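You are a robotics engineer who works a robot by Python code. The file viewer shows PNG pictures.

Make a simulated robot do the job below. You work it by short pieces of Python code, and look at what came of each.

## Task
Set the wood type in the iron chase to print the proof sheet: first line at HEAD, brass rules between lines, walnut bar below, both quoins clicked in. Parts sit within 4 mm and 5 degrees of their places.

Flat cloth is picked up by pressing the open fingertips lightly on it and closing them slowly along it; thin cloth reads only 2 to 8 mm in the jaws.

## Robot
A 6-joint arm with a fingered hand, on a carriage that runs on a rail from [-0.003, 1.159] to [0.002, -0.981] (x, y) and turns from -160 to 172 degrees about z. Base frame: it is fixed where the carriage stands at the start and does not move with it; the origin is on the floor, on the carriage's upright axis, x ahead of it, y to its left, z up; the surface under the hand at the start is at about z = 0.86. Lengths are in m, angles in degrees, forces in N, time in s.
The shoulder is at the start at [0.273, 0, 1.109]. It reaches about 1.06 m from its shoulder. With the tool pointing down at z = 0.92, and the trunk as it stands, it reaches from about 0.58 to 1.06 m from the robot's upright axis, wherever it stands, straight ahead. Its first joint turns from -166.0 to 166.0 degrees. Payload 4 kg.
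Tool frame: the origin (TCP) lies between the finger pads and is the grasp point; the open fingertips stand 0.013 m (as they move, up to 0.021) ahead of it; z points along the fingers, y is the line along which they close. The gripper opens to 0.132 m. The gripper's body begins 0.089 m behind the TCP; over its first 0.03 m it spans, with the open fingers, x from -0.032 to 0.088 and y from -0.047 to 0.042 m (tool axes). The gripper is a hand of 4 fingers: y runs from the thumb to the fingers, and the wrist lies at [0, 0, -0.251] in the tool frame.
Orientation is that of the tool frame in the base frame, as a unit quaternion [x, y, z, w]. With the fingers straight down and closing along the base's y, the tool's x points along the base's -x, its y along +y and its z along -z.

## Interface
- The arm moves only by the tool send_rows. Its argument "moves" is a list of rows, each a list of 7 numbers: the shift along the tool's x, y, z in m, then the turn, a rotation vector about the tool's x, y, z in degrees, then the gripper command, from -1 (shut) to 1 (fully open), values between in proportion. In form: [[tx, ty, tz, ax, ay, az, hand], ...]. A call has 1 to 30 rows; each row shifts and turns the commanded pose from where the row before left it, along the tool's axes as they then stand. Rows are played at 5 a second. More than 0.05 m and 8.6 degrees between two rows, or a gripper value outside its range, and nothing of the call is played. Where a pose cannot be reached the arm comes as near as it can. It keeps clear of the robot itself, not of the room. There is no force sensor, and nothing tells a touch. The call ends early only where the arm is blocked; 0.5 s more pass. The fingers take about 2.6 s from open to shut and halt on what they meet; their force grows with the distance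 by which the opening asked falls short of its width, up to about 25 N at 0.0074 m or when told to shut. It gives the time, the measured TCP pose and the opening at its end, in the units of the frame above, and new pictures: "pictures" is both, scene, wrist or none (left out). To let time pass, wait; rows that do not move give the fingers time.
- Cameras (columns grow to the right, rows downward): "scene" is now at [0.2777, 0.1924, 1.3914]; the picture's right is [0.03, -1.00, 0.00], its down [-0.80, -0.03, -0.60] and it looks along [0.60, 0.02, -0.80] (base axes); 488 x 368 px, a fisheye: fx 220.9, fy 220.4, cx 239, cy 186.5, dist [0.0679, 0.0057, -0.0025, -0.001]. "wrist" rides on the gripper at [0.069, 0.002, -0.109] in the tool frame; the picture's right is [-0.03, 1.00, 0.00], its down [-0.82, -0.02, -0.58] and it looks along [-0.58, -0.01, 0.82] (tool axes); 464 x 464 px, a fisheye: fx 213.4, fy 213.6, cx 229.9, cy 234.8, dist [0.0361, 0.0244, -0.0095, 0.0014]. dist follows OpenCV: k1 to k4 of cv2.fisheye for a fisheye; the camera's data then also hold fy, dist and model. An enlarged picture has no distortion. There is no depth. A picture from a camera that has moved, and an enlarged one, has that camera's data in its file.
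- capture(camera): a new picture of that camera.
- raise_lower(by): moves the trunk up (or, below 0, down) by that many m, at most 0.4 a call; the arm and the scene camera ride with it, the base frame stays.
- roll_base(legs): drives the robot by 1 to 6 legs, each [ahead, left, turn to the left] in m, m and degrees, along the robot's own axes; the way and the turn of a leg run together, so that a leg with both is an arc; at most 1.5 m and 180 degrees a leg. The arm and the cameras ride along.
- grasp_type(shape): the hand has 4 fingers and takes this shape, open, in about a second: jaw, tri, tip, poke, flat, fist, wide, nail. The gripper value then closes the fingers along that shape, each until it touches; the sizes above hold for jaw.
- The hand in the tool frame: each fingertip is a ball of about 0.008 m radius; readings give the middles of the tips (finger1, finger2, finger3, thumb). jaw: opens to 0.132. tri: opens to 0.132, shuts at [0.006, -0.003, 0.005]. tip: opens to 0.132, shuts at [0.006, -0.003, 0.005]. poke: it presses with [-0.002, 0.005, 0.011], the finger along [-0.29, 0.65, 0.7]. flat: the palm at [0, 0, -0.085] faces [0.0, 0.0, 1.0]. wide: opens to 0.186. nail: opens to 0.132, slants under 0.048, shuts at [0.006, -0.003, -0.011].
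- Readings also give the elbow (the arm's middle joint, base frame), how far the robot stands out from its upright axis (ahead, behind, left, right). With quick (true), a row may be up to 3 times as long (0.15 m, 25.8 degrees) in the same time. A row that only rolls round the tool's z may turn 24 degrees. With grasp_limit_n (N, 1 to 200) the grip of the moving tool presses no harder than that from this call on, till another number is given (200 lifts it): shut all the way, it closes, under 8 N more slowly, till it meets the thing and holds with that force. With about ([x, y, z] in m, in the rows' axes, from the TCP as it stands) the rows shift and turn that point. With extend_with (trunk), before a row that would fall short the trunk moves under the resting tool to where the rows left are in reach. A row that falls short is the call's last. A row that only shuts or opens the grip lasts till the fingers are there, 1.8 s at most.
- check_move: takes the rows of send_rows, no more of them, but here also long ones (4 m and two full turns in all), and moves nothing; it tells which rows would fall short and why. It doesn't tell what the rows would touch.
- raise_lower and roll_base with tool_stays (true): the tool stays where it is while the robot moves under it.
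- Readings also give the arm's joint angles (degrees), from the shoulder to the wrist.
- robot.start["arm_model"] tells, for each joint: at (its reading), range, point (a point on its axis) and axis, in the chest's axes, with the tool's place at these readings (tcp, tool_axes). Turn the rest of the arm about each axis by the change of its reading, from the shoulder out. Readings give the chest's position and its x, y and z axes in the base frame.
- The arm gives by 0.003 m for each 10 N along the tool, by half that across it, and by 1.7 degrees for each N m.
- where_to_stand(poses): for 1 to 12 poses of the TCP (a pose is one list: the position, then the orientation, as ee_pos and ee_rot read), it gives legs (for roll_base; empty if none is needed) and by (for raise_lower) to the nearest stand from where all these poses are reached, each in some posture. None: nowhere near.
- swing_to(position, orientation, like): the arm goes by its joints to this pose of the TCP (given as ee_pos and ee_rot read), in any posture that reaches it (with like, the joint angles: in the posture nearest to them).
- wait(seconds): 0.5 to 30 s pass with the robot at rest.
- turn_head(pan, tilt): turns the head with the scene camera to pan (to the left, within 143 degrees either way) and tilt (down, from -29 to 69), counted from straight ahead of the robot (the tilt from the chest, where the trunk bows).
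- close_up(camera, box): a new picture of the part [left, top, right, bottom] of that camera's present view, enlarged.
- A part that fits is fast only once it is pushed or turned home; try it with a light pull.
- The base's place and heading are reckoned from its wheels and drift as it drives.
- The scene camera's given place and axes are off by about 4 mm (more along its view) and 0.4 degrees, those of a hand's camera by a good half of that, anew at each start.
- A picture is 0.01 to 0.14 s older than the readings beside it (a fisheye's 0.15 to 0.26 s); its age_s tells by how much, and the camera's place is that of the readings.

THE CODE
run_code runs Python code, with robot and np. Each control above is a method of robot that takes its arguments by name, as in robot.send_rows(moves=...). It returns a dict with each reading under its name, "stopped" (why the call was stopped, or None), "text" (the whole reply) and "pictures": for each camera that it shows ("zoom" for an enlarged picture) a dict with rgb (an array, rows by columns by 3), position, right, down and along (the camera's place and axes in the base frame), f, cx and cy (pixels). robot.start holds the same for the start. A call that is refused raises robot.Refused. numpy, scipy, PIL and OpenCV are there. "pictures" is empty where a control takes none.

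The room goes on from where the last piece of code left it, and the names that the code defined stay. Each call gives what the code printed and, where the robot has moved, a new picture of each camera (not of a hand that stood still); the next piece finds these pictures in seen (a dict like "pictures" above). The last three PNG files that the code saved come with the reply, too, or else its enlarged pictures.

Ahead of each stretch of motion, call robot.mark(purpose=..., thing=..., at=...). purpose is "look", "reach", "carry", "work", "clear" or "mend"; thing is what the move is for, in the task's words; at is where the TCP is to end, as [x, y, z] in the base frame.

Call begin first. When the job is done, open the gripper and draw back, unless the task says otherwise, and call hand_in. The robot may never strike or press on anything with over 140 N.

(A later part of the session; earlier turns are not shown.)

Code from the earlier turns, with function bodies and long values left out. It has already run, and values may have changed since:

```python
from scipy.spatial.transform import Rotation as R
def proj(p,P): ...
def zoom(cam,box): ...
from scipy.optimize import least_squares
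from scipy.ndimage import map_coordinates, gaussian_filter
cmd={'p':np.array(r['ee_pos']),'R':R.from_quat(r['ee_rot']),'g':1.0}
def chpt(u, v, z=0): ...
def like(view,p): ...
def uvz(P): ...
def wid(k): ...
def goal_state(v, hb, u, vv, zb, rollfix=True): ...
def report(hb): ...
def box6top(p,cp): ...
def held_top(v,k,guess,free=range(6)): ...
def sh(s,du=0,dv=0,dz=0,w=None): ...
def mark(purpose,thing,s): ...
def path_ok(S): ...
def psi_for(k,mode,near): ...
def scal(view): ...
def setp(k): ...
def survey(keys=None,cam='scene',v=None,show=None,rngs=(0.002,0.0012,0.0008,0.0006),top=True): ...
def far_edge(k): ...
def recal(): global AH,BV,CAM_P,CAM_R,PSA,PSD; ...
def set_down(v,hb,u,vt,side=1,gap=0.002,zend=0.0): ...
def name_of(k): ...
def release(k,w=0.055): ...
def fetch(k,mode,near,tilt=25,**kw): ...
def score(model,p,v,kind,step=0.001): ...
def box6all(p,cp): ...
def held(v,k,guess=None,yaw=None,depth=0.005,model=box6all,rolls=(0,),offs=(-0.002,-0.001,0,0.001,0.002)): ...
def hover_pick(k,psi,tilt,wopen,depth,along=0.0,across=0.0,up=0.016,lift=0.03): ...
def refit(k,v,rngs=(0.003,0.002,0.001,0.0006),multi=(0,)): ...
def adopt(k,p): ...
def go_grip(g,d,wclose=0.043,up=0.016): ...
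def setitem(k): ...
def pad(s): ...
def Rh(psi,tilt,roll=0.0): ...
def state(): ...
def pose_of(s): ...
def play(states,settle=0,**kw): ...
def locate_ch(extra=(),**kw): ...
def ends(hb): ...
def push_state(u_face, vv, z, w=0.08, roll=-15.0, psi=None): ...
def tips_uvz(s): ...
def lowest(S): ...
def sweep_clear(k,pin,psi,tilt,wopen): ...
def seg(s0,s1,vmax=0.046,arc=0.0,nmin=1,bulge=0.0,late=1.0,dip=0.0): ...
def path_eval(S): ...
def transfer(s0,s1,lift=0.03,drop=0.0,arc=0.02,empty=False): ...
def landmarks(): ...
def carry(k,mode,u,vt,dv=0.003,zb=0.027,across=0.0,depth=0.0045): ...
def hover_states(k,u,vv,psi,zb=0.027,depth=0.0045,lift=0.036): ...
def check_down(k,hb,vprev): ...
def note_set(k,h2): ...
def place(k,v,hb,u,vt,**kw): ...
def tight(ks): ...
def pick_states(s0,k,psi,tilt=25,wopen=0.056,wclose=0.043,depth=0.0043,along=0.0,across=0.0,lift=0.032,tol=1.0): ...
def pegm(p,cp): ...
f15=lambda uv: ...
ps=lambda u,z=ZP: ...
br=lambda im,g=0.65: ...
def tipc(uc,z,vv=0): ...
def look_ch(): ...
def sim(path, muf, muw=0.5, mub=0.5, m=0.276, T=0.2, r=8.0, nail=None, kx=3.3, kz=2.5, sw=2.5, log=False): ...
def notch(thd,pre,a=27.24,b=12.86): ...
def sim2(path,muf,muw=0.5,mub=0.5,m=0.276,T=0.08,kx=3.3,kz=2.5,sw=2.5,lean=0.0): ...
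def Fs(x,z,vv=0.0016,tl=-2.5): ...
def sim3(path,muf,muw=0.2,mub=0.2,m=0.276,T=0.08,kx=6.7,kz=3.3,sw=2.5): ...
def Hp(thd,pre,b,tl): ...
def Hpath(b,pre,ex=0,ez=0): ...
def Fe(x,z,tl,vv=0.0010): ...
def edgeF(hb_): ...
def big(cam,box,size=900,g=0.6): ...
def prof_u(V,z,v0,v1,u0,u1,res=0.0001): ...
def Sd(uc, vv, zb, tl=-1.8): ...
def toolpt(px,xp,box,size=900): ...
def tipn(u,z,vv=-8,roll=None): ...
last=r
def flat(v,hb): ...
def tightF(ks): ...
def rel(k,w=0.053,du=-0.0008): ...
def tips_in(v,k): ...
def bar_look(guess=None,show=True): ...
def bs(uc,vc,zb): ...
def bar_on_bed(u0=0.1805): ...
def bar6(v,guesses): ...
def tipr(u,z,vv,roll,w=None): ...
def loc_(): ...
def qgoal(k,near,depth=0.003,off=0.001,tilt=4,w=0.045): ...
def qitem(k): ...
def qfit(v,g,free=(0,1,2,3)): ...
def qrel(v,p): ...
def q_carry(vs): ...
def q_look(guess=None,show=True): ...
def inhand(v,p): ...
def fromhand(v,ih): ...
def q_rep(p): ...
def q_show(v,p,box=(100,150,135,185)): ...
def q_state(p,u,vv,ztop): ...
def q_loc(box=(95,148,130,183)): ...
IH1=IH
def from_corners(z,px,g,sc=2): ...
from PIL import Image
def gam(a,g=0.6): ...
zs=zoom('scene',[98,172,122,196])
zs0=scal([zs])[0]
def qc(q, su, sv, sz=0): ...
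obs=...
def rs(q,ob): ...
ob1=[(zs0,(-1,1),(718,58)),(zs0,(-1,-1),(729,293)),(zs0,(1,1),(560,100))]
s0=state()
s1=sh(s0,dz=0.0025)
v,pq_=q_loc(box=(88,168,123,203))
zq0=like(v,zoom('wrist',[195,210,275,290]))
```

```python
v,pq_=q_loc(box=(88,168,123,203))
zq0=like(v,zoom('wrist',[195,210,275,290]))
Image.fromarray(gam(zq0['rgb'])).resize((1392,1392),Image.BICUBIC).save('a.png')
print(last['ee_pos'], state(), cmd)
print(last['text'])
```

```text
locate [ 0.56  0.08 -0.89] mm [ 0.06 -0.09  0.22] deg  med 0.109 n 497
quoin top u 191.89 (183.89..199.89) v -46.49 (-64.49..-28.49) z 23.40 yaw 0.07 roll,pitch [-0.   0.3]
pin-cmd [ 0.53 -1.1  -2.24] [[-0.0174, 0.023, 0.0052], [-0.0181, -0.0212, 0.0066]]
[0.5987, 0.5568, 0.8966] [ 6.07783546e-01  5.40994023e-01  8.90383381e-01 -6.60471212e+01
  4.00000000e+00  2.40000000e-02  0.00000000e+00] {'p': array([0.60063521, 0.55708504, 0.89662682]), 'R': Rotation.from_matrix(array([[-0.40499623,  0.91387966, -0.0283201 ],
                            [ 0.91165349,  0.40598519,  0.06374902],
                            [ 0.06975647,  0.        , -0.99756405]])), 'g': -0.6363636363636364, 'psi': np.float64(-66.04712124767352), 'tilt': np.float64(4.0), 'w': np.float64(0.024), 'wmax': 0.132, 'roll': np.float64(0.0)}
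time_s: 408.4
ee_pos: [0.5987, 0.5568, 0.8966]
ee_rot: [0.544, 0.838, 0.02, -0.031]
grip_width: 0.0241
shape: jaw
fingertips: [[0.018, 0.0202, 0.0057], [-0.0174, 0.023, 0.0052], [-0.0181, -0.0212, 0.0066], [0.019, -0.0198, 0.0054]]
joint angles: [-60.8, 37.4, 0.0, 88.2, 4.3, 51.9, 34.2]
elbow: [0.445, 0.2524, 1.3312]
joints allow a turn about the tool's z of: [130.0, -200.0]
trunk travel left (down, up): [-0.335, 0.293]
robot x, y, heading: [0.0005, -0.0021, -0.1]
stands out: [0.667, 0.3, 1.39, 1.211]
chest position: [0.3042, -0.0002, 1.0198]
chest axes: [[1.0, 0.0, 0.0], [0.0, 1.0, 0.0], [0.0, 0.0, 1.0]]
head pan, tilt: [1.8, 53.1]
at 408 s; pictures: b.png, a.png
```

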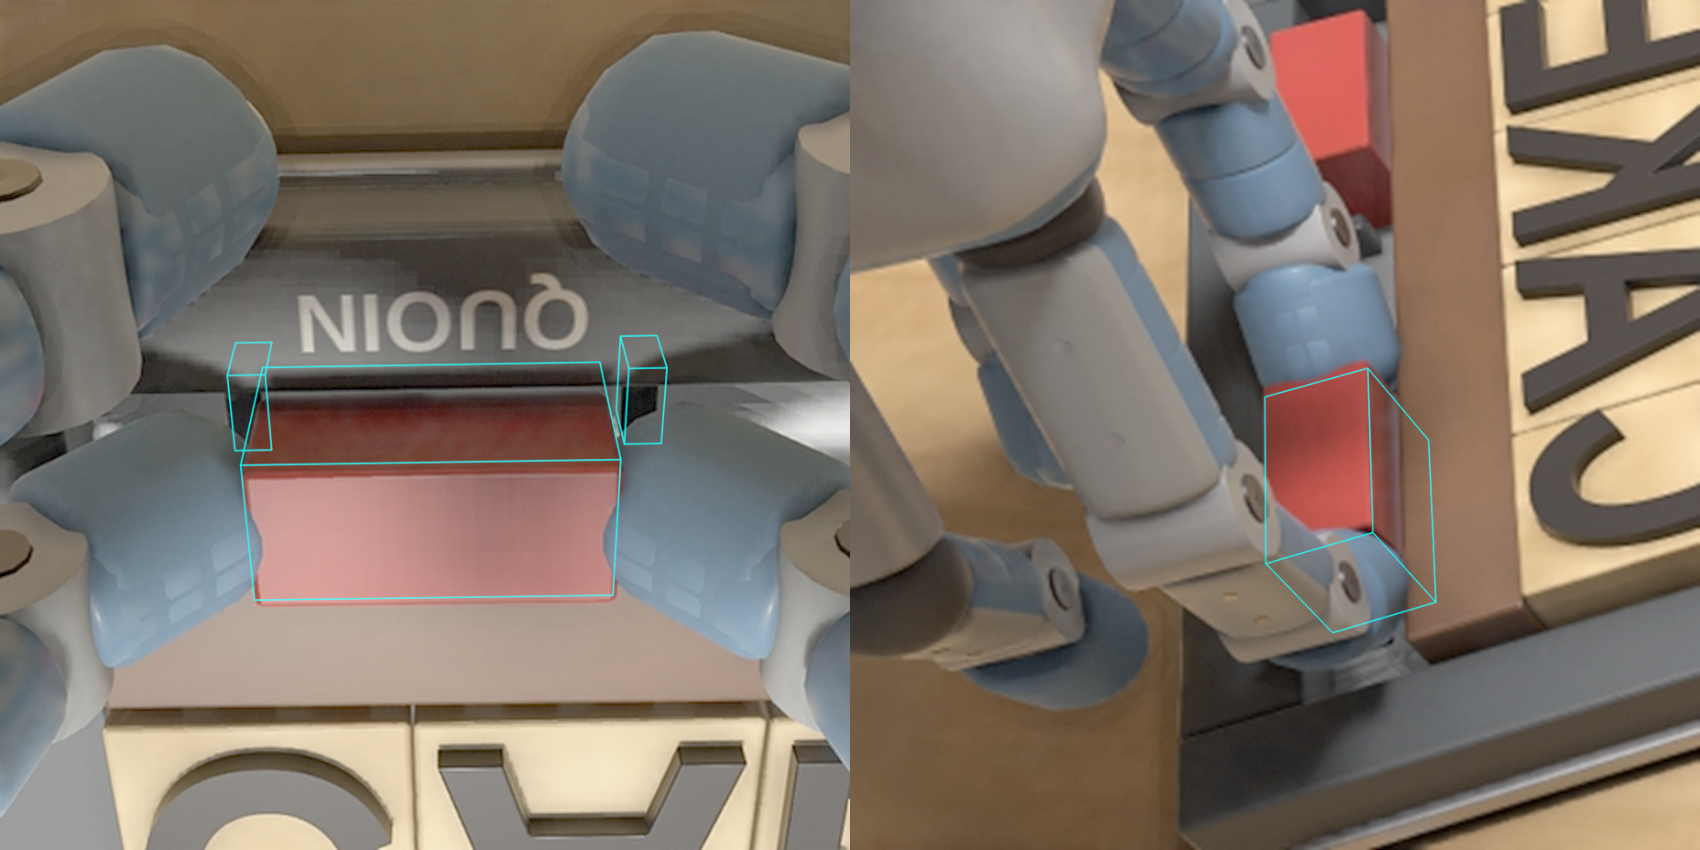

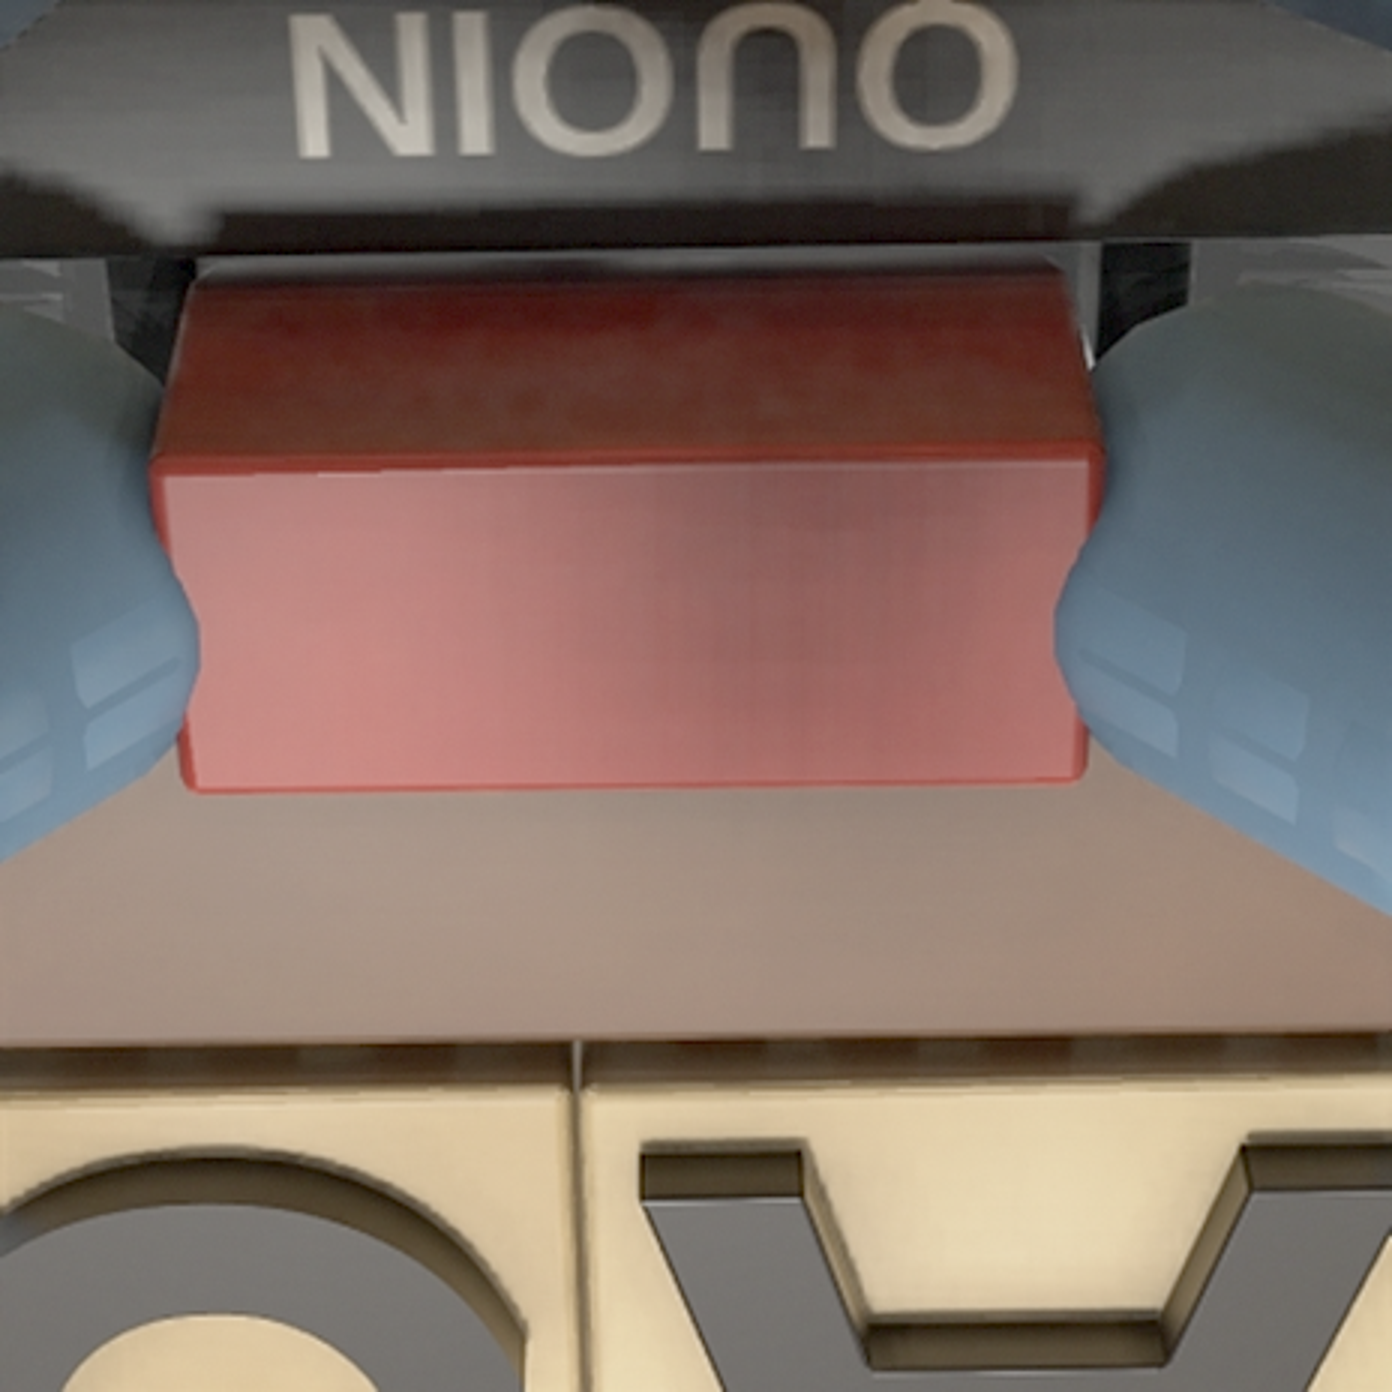

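```python
def q_meas(v,show=True):
    # true pose of the quoin from the red outline in the hand camera; fingertip places in the picture
    z=like(v,zoom('wrist',[195,205,275,295])); im=z['rgb'].astype(float)
    g=im**0.6; red=(g[...,0]-g[...,1])/(g.sum(-1)+1e-6)
    blue=(g[...,2]-g[...,0])/(g.sum(-1)+1e-6)
    return z,im,red,blue
z,im,red,blue=q_meas(v)
print(im.shape)
Image.fromarray(np.clip(np.hstack([red*1200,128+blue*900]),0,255).astype(np.uint8)).resize((im.shape[1]*4,im.shape[0]*2)).save('c.png')
s0=state()
s1=sh(s0,du=0.0003,dv=0.0008,dz=0.005); s2=sh(s0,du=0.0005,dv=0.0012,dz=0.012)
mark('mend','second quoin: lift clear of its seat',s2)
play([s1,s2],settle=1)
v,pq_=q_loc(box=(88,168,123,203))
```

```text
(464, 464, 3)
t 409.3 rows 3 pos [0.6002, 0.5576, 0.9076] err mm [-1.3 -0.4 -1. ] rot [0.2  0.1  0.07] w 0.0242 stopped None
locate [ 0.65  1.84 -0.8 ] mm [-0.04 -0.03  0.03] deg  med 0.107 n 489
quoin top u 192.77 (184.77..200.77) v -44.43 (-62.43..-26.43) z 37.23 yaw -0.01 roll,pitch [-0.  0.]
pin-cmd [ 0.92 -0.24 -0.4 ] [[-0.0174, 0.023, 0.0052], [-0.0181, -0.0212, 0.0066]]
at 409 s; pictures: scene, wrist, c.png, b.png
```

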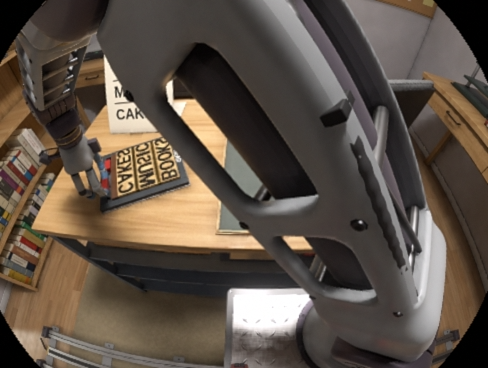

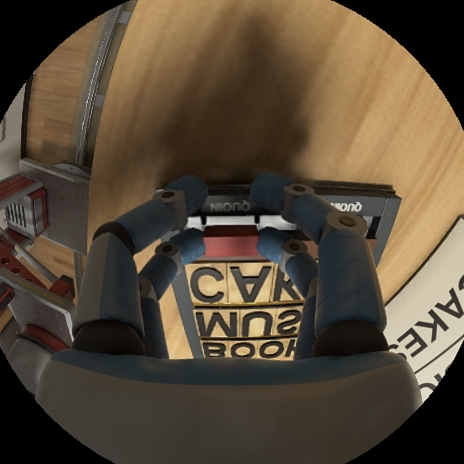

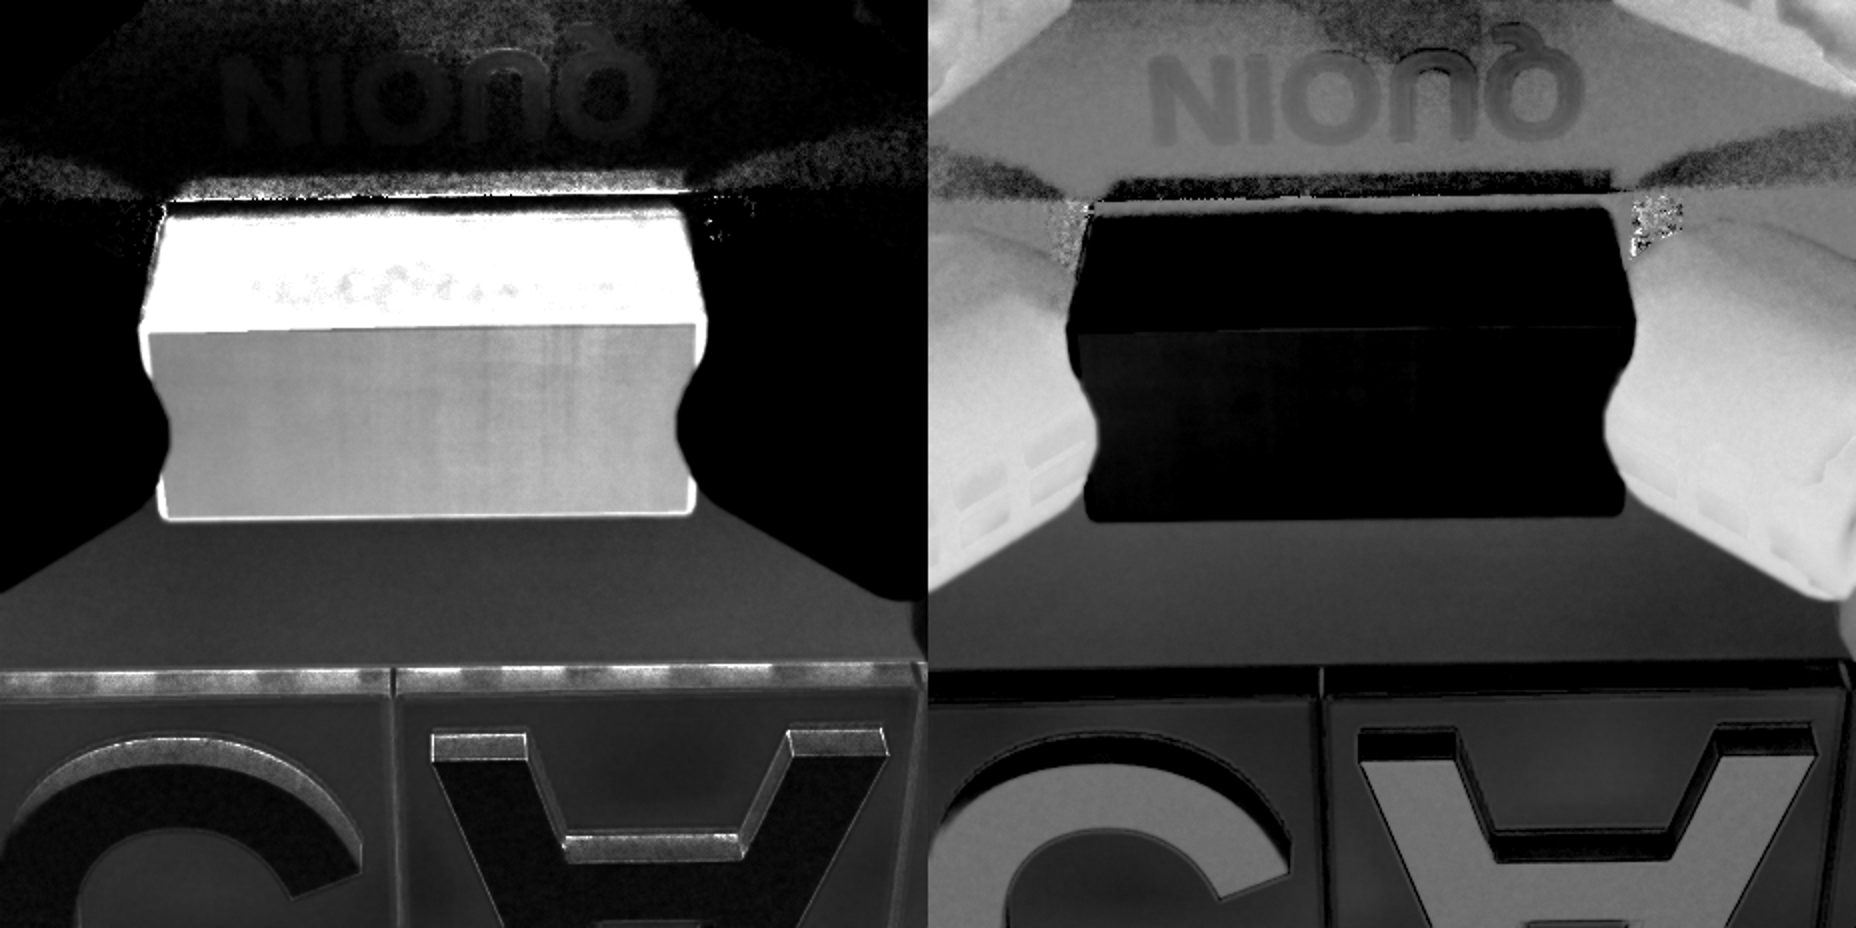

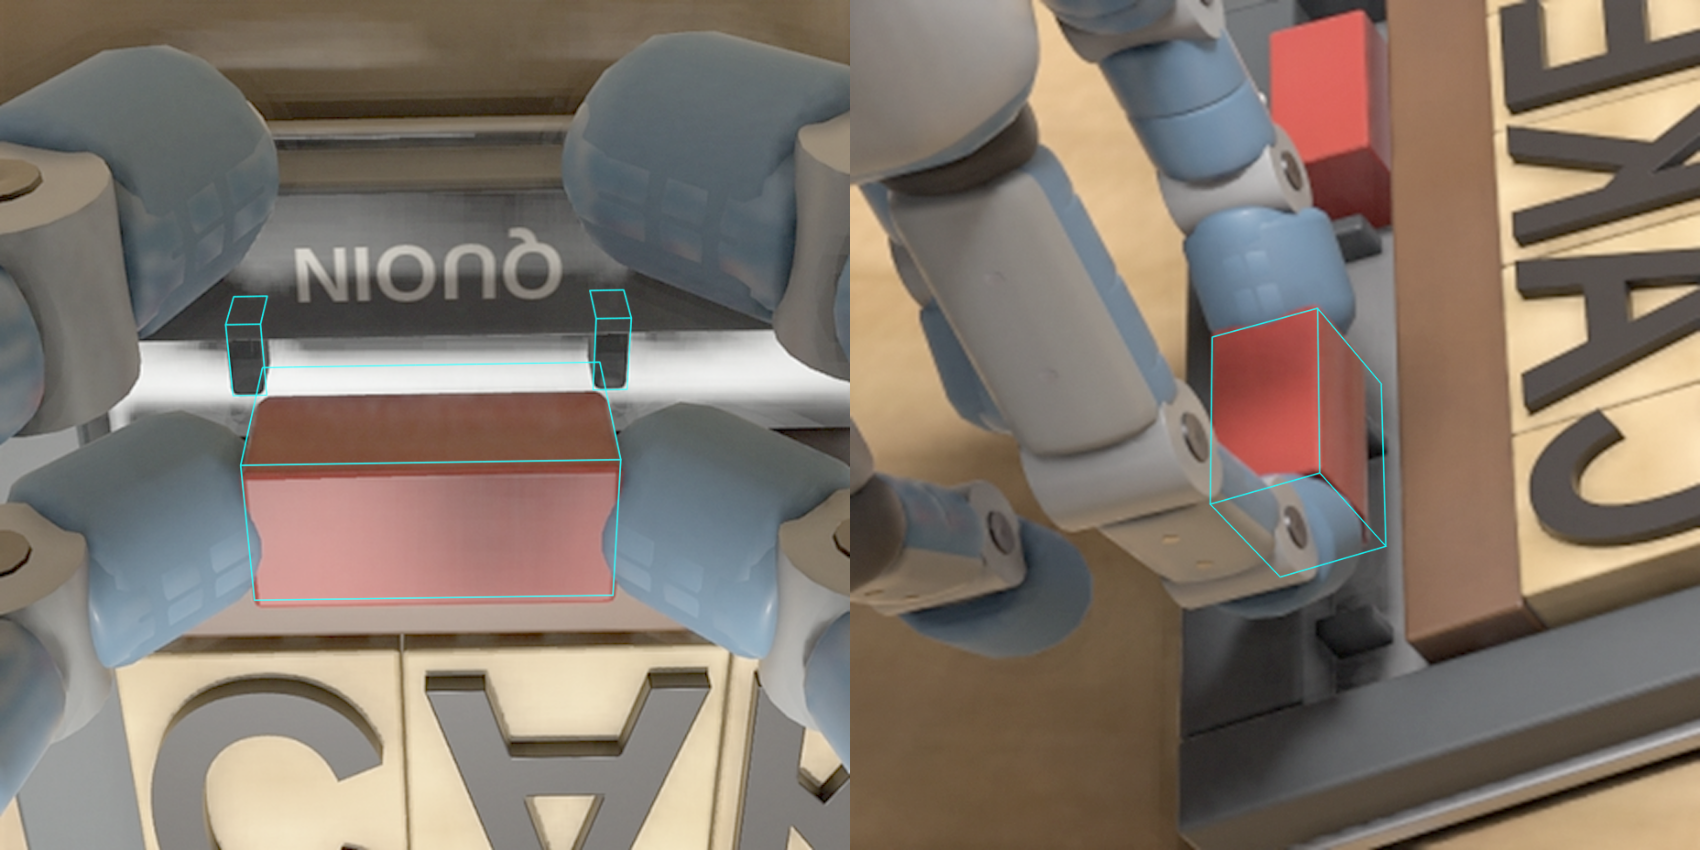

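```python
from scipy.ndimage import label
def cross(p,th):
    i=np.where((p[:-1]>th)!=(p[1:]>th))[0]
    return i+(th-p[i])/(p[i+1]-p[i])
QREF=None
def q_meas(v,name='c.png'):
    z=like(v,zoom('wrist',[195,205,275,295])); im=z['rgb'].astype(float)
    g=im**0.6; red=gaussian_filter((g[...,0]-g[...,1])/(g.sum(-1)+1e-6),0.7); blue=gaussian_filter((g[...,2]-g[...,0])/(g.sum(-1)+1e-6),0.8)
    m=red>0.085; L,n=label(m); m=L==L[215,215]
    ys,xs=np.nonzero(m); xl,xr=xs.min(),xs.max()
    def yfront(x): 
        p=red[:,x-8:x+9].mean(1); c=cross(p,0.085); return c[c>215][0]
    def yback(x):
        p=red[:,x-8:x+9].mean(1); y0=int(yfront(x))-70; top=p[y0]; d=np.diff(p[y0-50:y0]); k=np.argmin(d); w=np.clip(-d[max(k-2,0):k+3],0,None); return y0-50+max(k-2,0)+.5+(w*np.arange(len(w))).sum()/w.sum()
    xa,xb=xl+35,xr-35
    yf=[yfront(xa),yfront(xb)]; yb=[yback(xa),yback(xb)]
    def xe(y,s):
        p=red[int(y)-1:int(y)+2].mean(0); c=cross(p,0.085); return c[c<215][-1] if s<0 else c[c>215][0]
    pts=np.array([[xe(yb[0]+2,-1),yb[0]],[xe(yb[1]+2,1),yb[1]],[xe(yf[0]-7,-1),yf[0]],[xe(yf[1]-7,1),yf[1]]])
    # fit
    def res(q):
        C=np.array([proj(z,qc(q,*s))[0] for s in((1,-1),(1,1),(-1,-1),(-1,1))]); e=[]
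        Cb=np.array([proj(z,qc(q,s[0]*0.92,s[1]))[0] for s in((1,-1),(1,1))])
        yl=lambda A,B,x:A[1]+(B[1]-A[1])*(x-A[0])/(B[0]-A[0]); xl_=lambda A,B,y:A[0]+(B[0]-A[0])*(y-A[1])/(B[1]-A[1])
        e+=[yl(Cb[0],Cb[1],xa)-yb[0],yl(Cb[0],Cb[1],xb)-yb[1],yl(C[2],C[3],xa)-yf[0],yl(C[2],C[3],xb)-yf[1]]
        e+=[xl_(C[0],C[2],yb[0]+2)-pts[0,0],xl_(C[1],C[3],yb[1]+2)-pts[1,0],xl_(C[0],C[2],yf[0]-7)-pts[2,0],xl_(C[1],C[3],yf[1]-7)-pts[3,0]]
        return np.r_[e,q[3]*0.5,q[5]*0.15]
    v0=uvz(np.array(z['position']))[1]*1000
    s=least_squares(res,[192.5,v0,25,0,0,0])
    out=dict(q=s.x,yf=np.array(yf),yb=np.array(yb),x=pts[:,0])
    print('seen quoin u %.2f v %.2f z %.2f yaw %.1f roll %.1f pitch %.1f'%tuple(s.x),'res %.2f'%np.abs(s.fun).max(),'| px front',np.round(yf,1),'back',np.round(yb,1),'x',pts[:,0].round(1))
    if QREF is not None:
        dy=((out['yf']-QREF['yf'])+(out['yb']-QREF['yb']))/2; dx=(out['x']-QREF['x']).mean()
        print('  in hand: up mm (near,far)',(dy/8.6/0.6*PXS).round(2),' toward far mm %.2f'%(dx/8.6*PXS))
    Image.fromarray(gam(z['rgb'])).resize((928,928),Image.BICUBIC).save(name)
    return out
PXS=1.0
o=q_meas(v); PXS=8.6/((o['x'][1]-o['x'][0]+o['x'][3]-o['x'][2])/2/36); QREF=o; print(PXS)
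```

```text
seen quoin u 192.20 v -44.29 z 37.90 yaw -0.1 roll -0.2 pitch -0.9 res 0.38 | px front [261.6 258.6] back [165.8 161.1] x [ 67.7 352.8  77.  347.5]
1.1143011968070495
at 409 s; pictures: c.png
```

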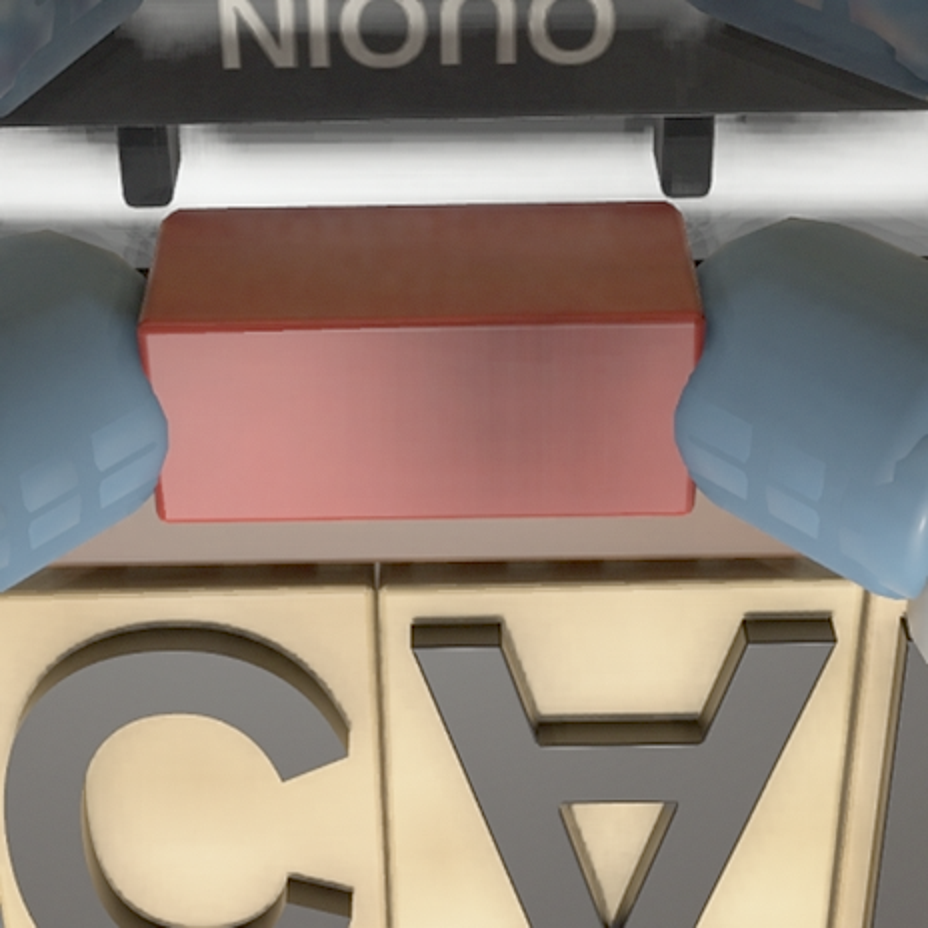

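```python
s0=state(); ZQ0=s0[2]-0.0379   # command height at which the free quoin's top would be 0
def zc(top): return ZQ0+top/1000
s1=sh(s0,du=0.0002,dv=-0.0003,dz=-0.008); s2=sh(s0,du=0.0002,dv=-0.0003,dz=-0.0145)
mark('work','second quoin: press home',s2)
play([s1,s2],settle=1)
v,pq_=q_loc(box=(88,168,123,203)); o=q_meas(v)
```

```text
t 410.1 rows 3 pos [0.5988, 0.5575, 0.8939] err mm [-2.4 -0.6 -0.2] rot [0.05 0.06 0.23] w 0.0242 stopped None
locate [ 0.08 -0.83  0.25] mm [-0.09 -0.11  0.06] deg  med 0.116 n 378
quoin top u 191.92 (183.92..199.92) v -46.84 (-64.84..-28.84) z 23.41 yaw -0.09 roll,pitch [0.1 0. ]
pin-cmd [-0.14 -2.35  0.27] [[-0.0174, 0.023, 0.0052], [-0.0181, -0.0215, 0.0045]]
seen quoin u 191.31 v -46.62 z 24.06 yaw -0.0 roll -0.2 pitch -0.8 res 0.42 | px front [261.9 258.7] back [166.1 161.2] x [ 68.5 353.4  77.5 348.2]
  in hand: up mm (near,far) [0.06 0.03]  toward far mm 0.08
at 410 s; pictures: scene, wrist, b.png, c.png
```

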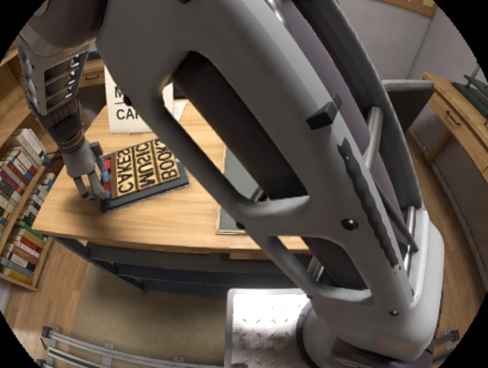

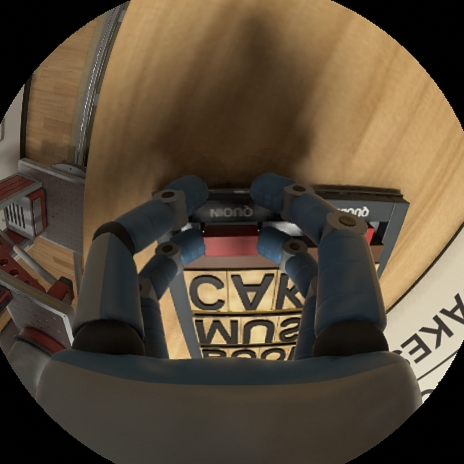

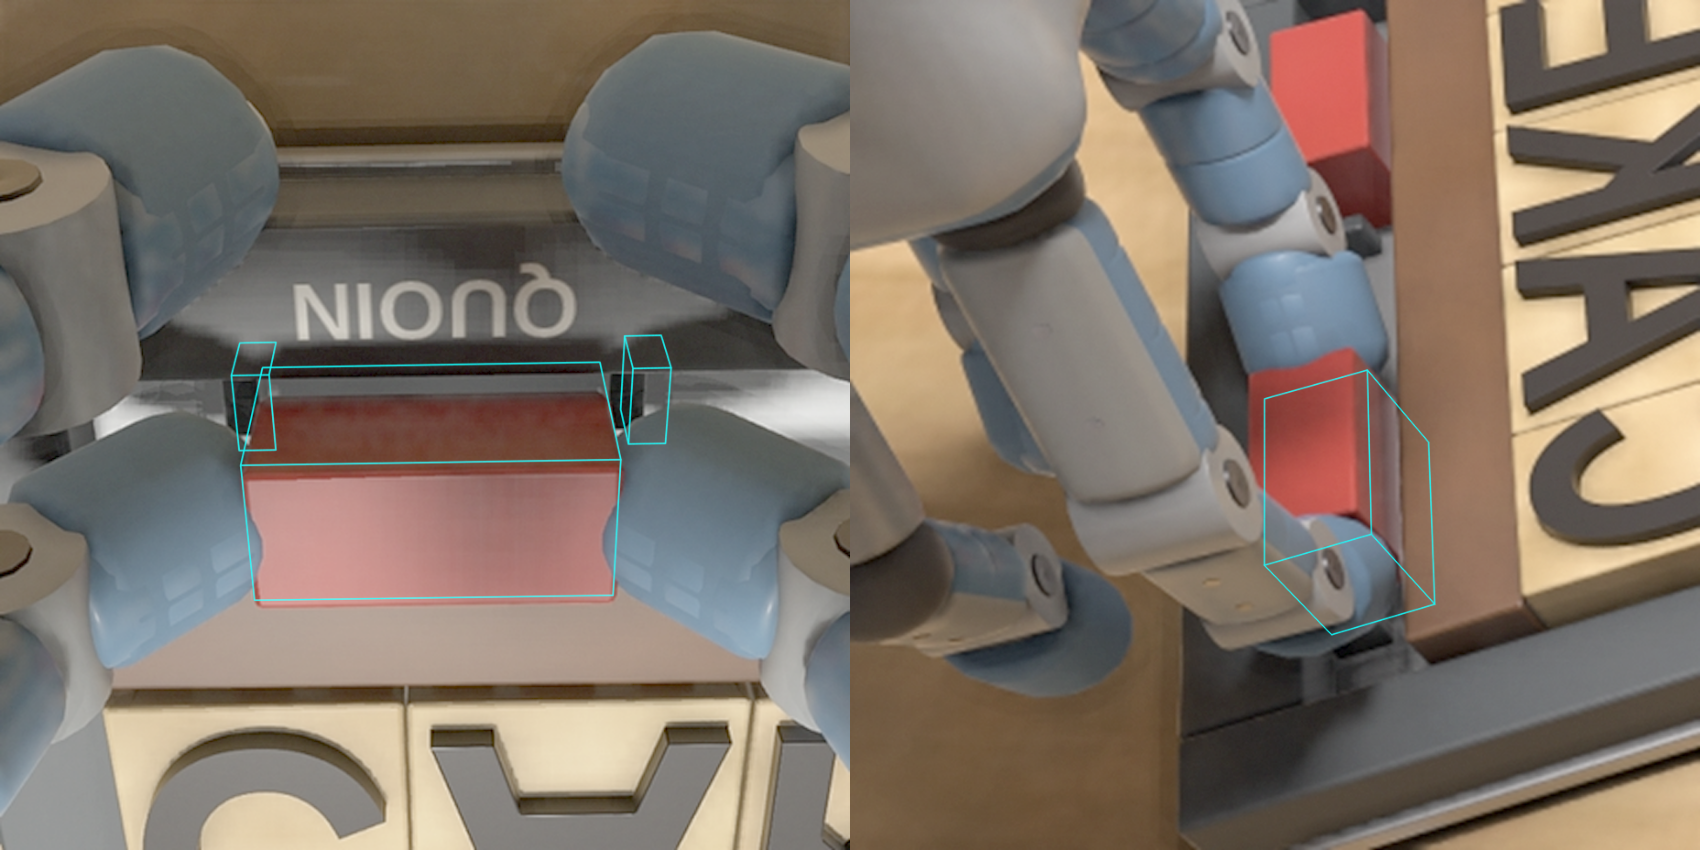

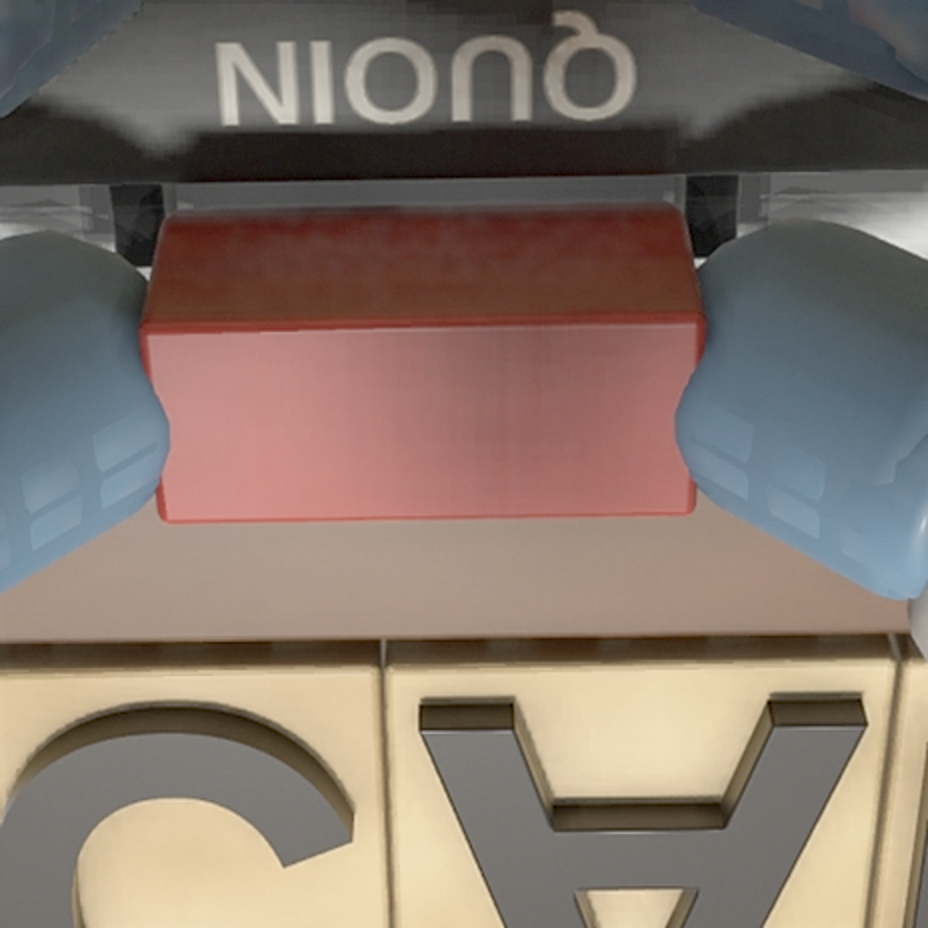

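```python
play([state()],settle=1)
v,pq_=q_loc(box=(88,168,123,203)); o=q_meas(v)
print(v[0]['age_s'])
```

```text
t 410.6 rows 2 pos [0.5987, 0.5575, 0.8941] err mm [-2.5 -0.6 -0. ] rot [0.11 0.16 0.23] w 0.0242 stopped None
locate [ 0.91  0.4  -0.58] mm [ 0.16 -0.12  0.16] deg  med 0.105 n 503
quoin top u 193.22 (185.22..201.22) v -45.21 (-63.21..-27.21) z 22.55 yaw 0.03 roll,pitch [-0.1  0.2]
pin-cmd [ 1.17 -0.72 -0.59] [[-0.0174, 0.023, 0.0052], [-0.0183, -0.0214, 0.0063]]
seen quoin u 192.63 v -45.01 z 23.24 yaw -0.1 roll -0.2 pitch -0.2 res 0.41 | px front [262.6 259.3] back [165.7 160.7] x [ 68.4 353.2  77.3 348.2]
  in hand: up mm (near,far) [0.1  0.03]  toward far mm 0.07
0.235
at 411 s; pictures: scene, wrist, b.png, c.png
```

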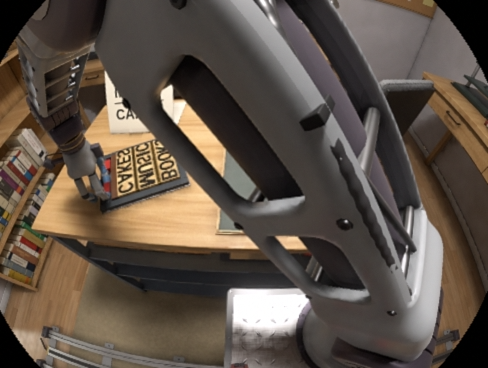

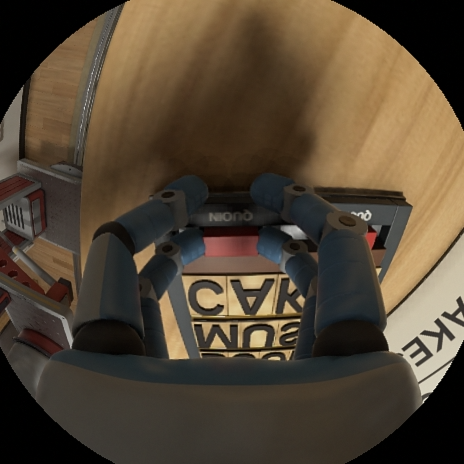

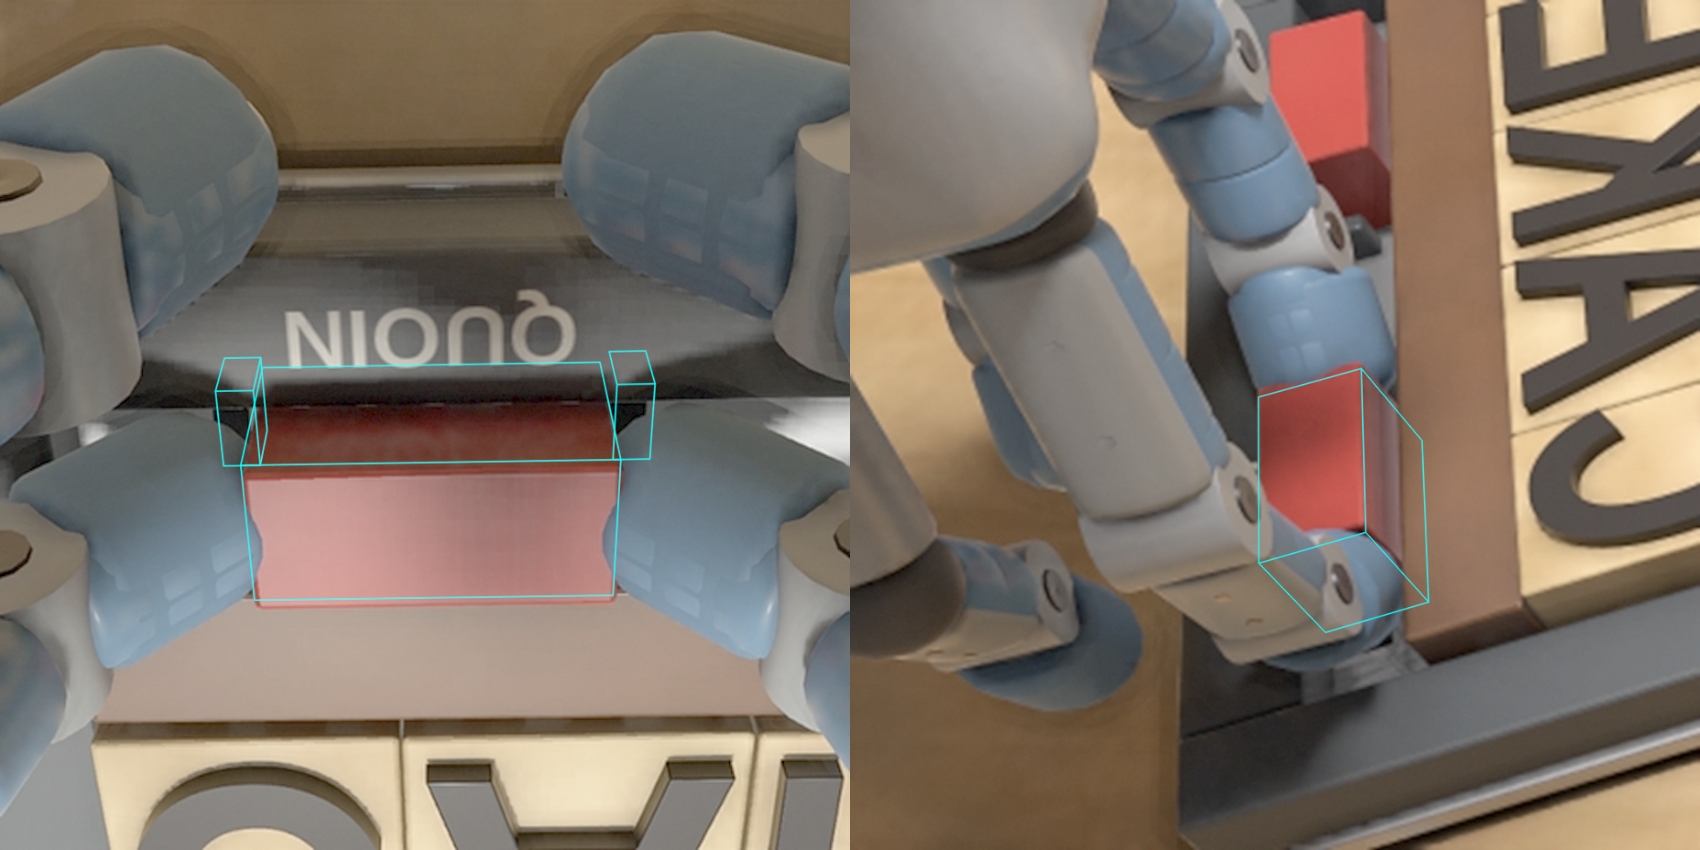

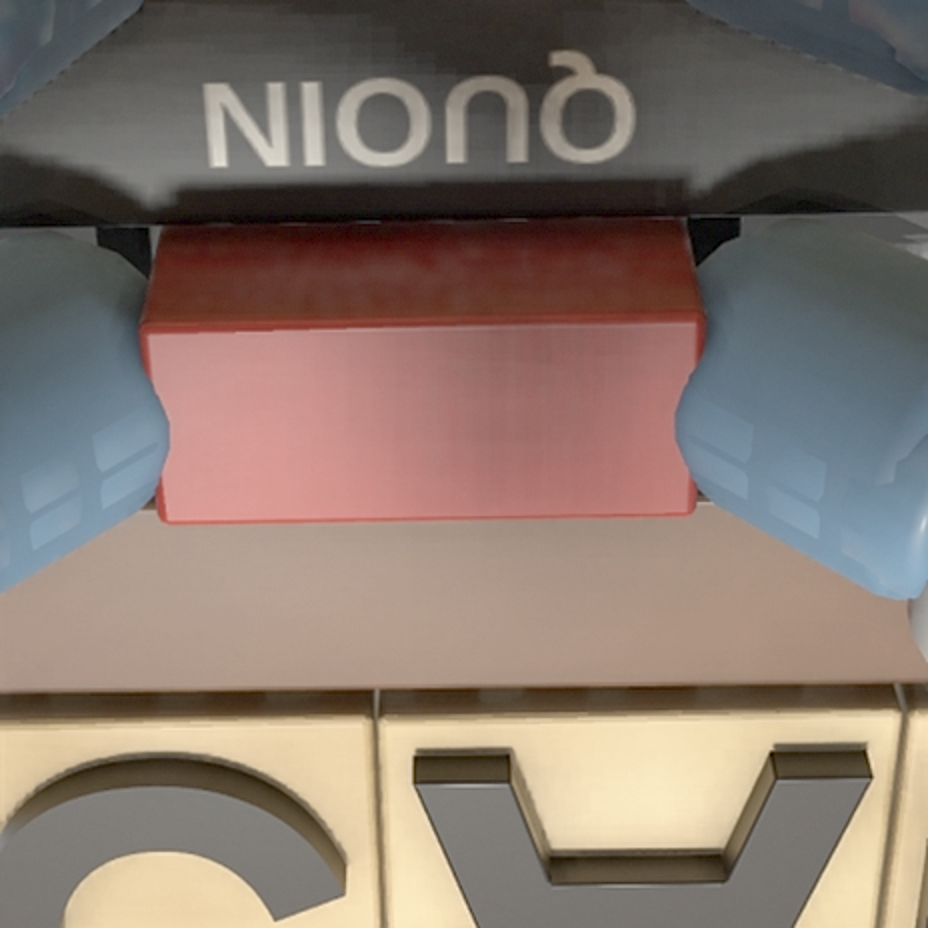

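```python
s0=state(); ZQ0=s0[2]-0.02324
def at(top,du=0,dv=0):
    s=sh(state(),du=du/1000,dv=dv/1000); s[2]=zc(top); return s
s1=at(18.0,du=-0.2,dv=0.3)
mark('work','second quoin: press home',s1)
play([s1],settle=3)
v,pq_=q_loc(box=(88,168,123,203)); o=q_meas(v)
```

```text
t 411.5 rows 4 pos [0.6001, 0.5576, 0.891] err mm [-1.4 -0.4  2.1] rot [0.14 0.01 0.06] w 0.0245 stopped None
locate [1.13 0.49 0.08] mm [-0.01  0.07  0.15] deg  med 0.085 n 474
quoin top u 193.17 (185.17..201.17) v -44.59 (-62.59..-26.59) z 20.19 yaw -0.10 roll,pitch [ 0. -0.]
pin-cmd [ 1.31 -0.4   2.29] [[-0.0174, 0.023, 0.0052], [-0.0188, -0.0213, 0.0049]]
seen quoin u 193.38 v -44.25 z 22.36 yaw -0.3 roll -0.1 pitch 0.2 res 2.24 | px front [264.2 260.7] back [167.1 161.4] x [ 69.  354.1  74.8 353.1]
  in hand: up mm (near,far) [0.41 0.25]  toward far mm 0.19
at 412 s; pictures: scene, wrist, b.png, c.png
```

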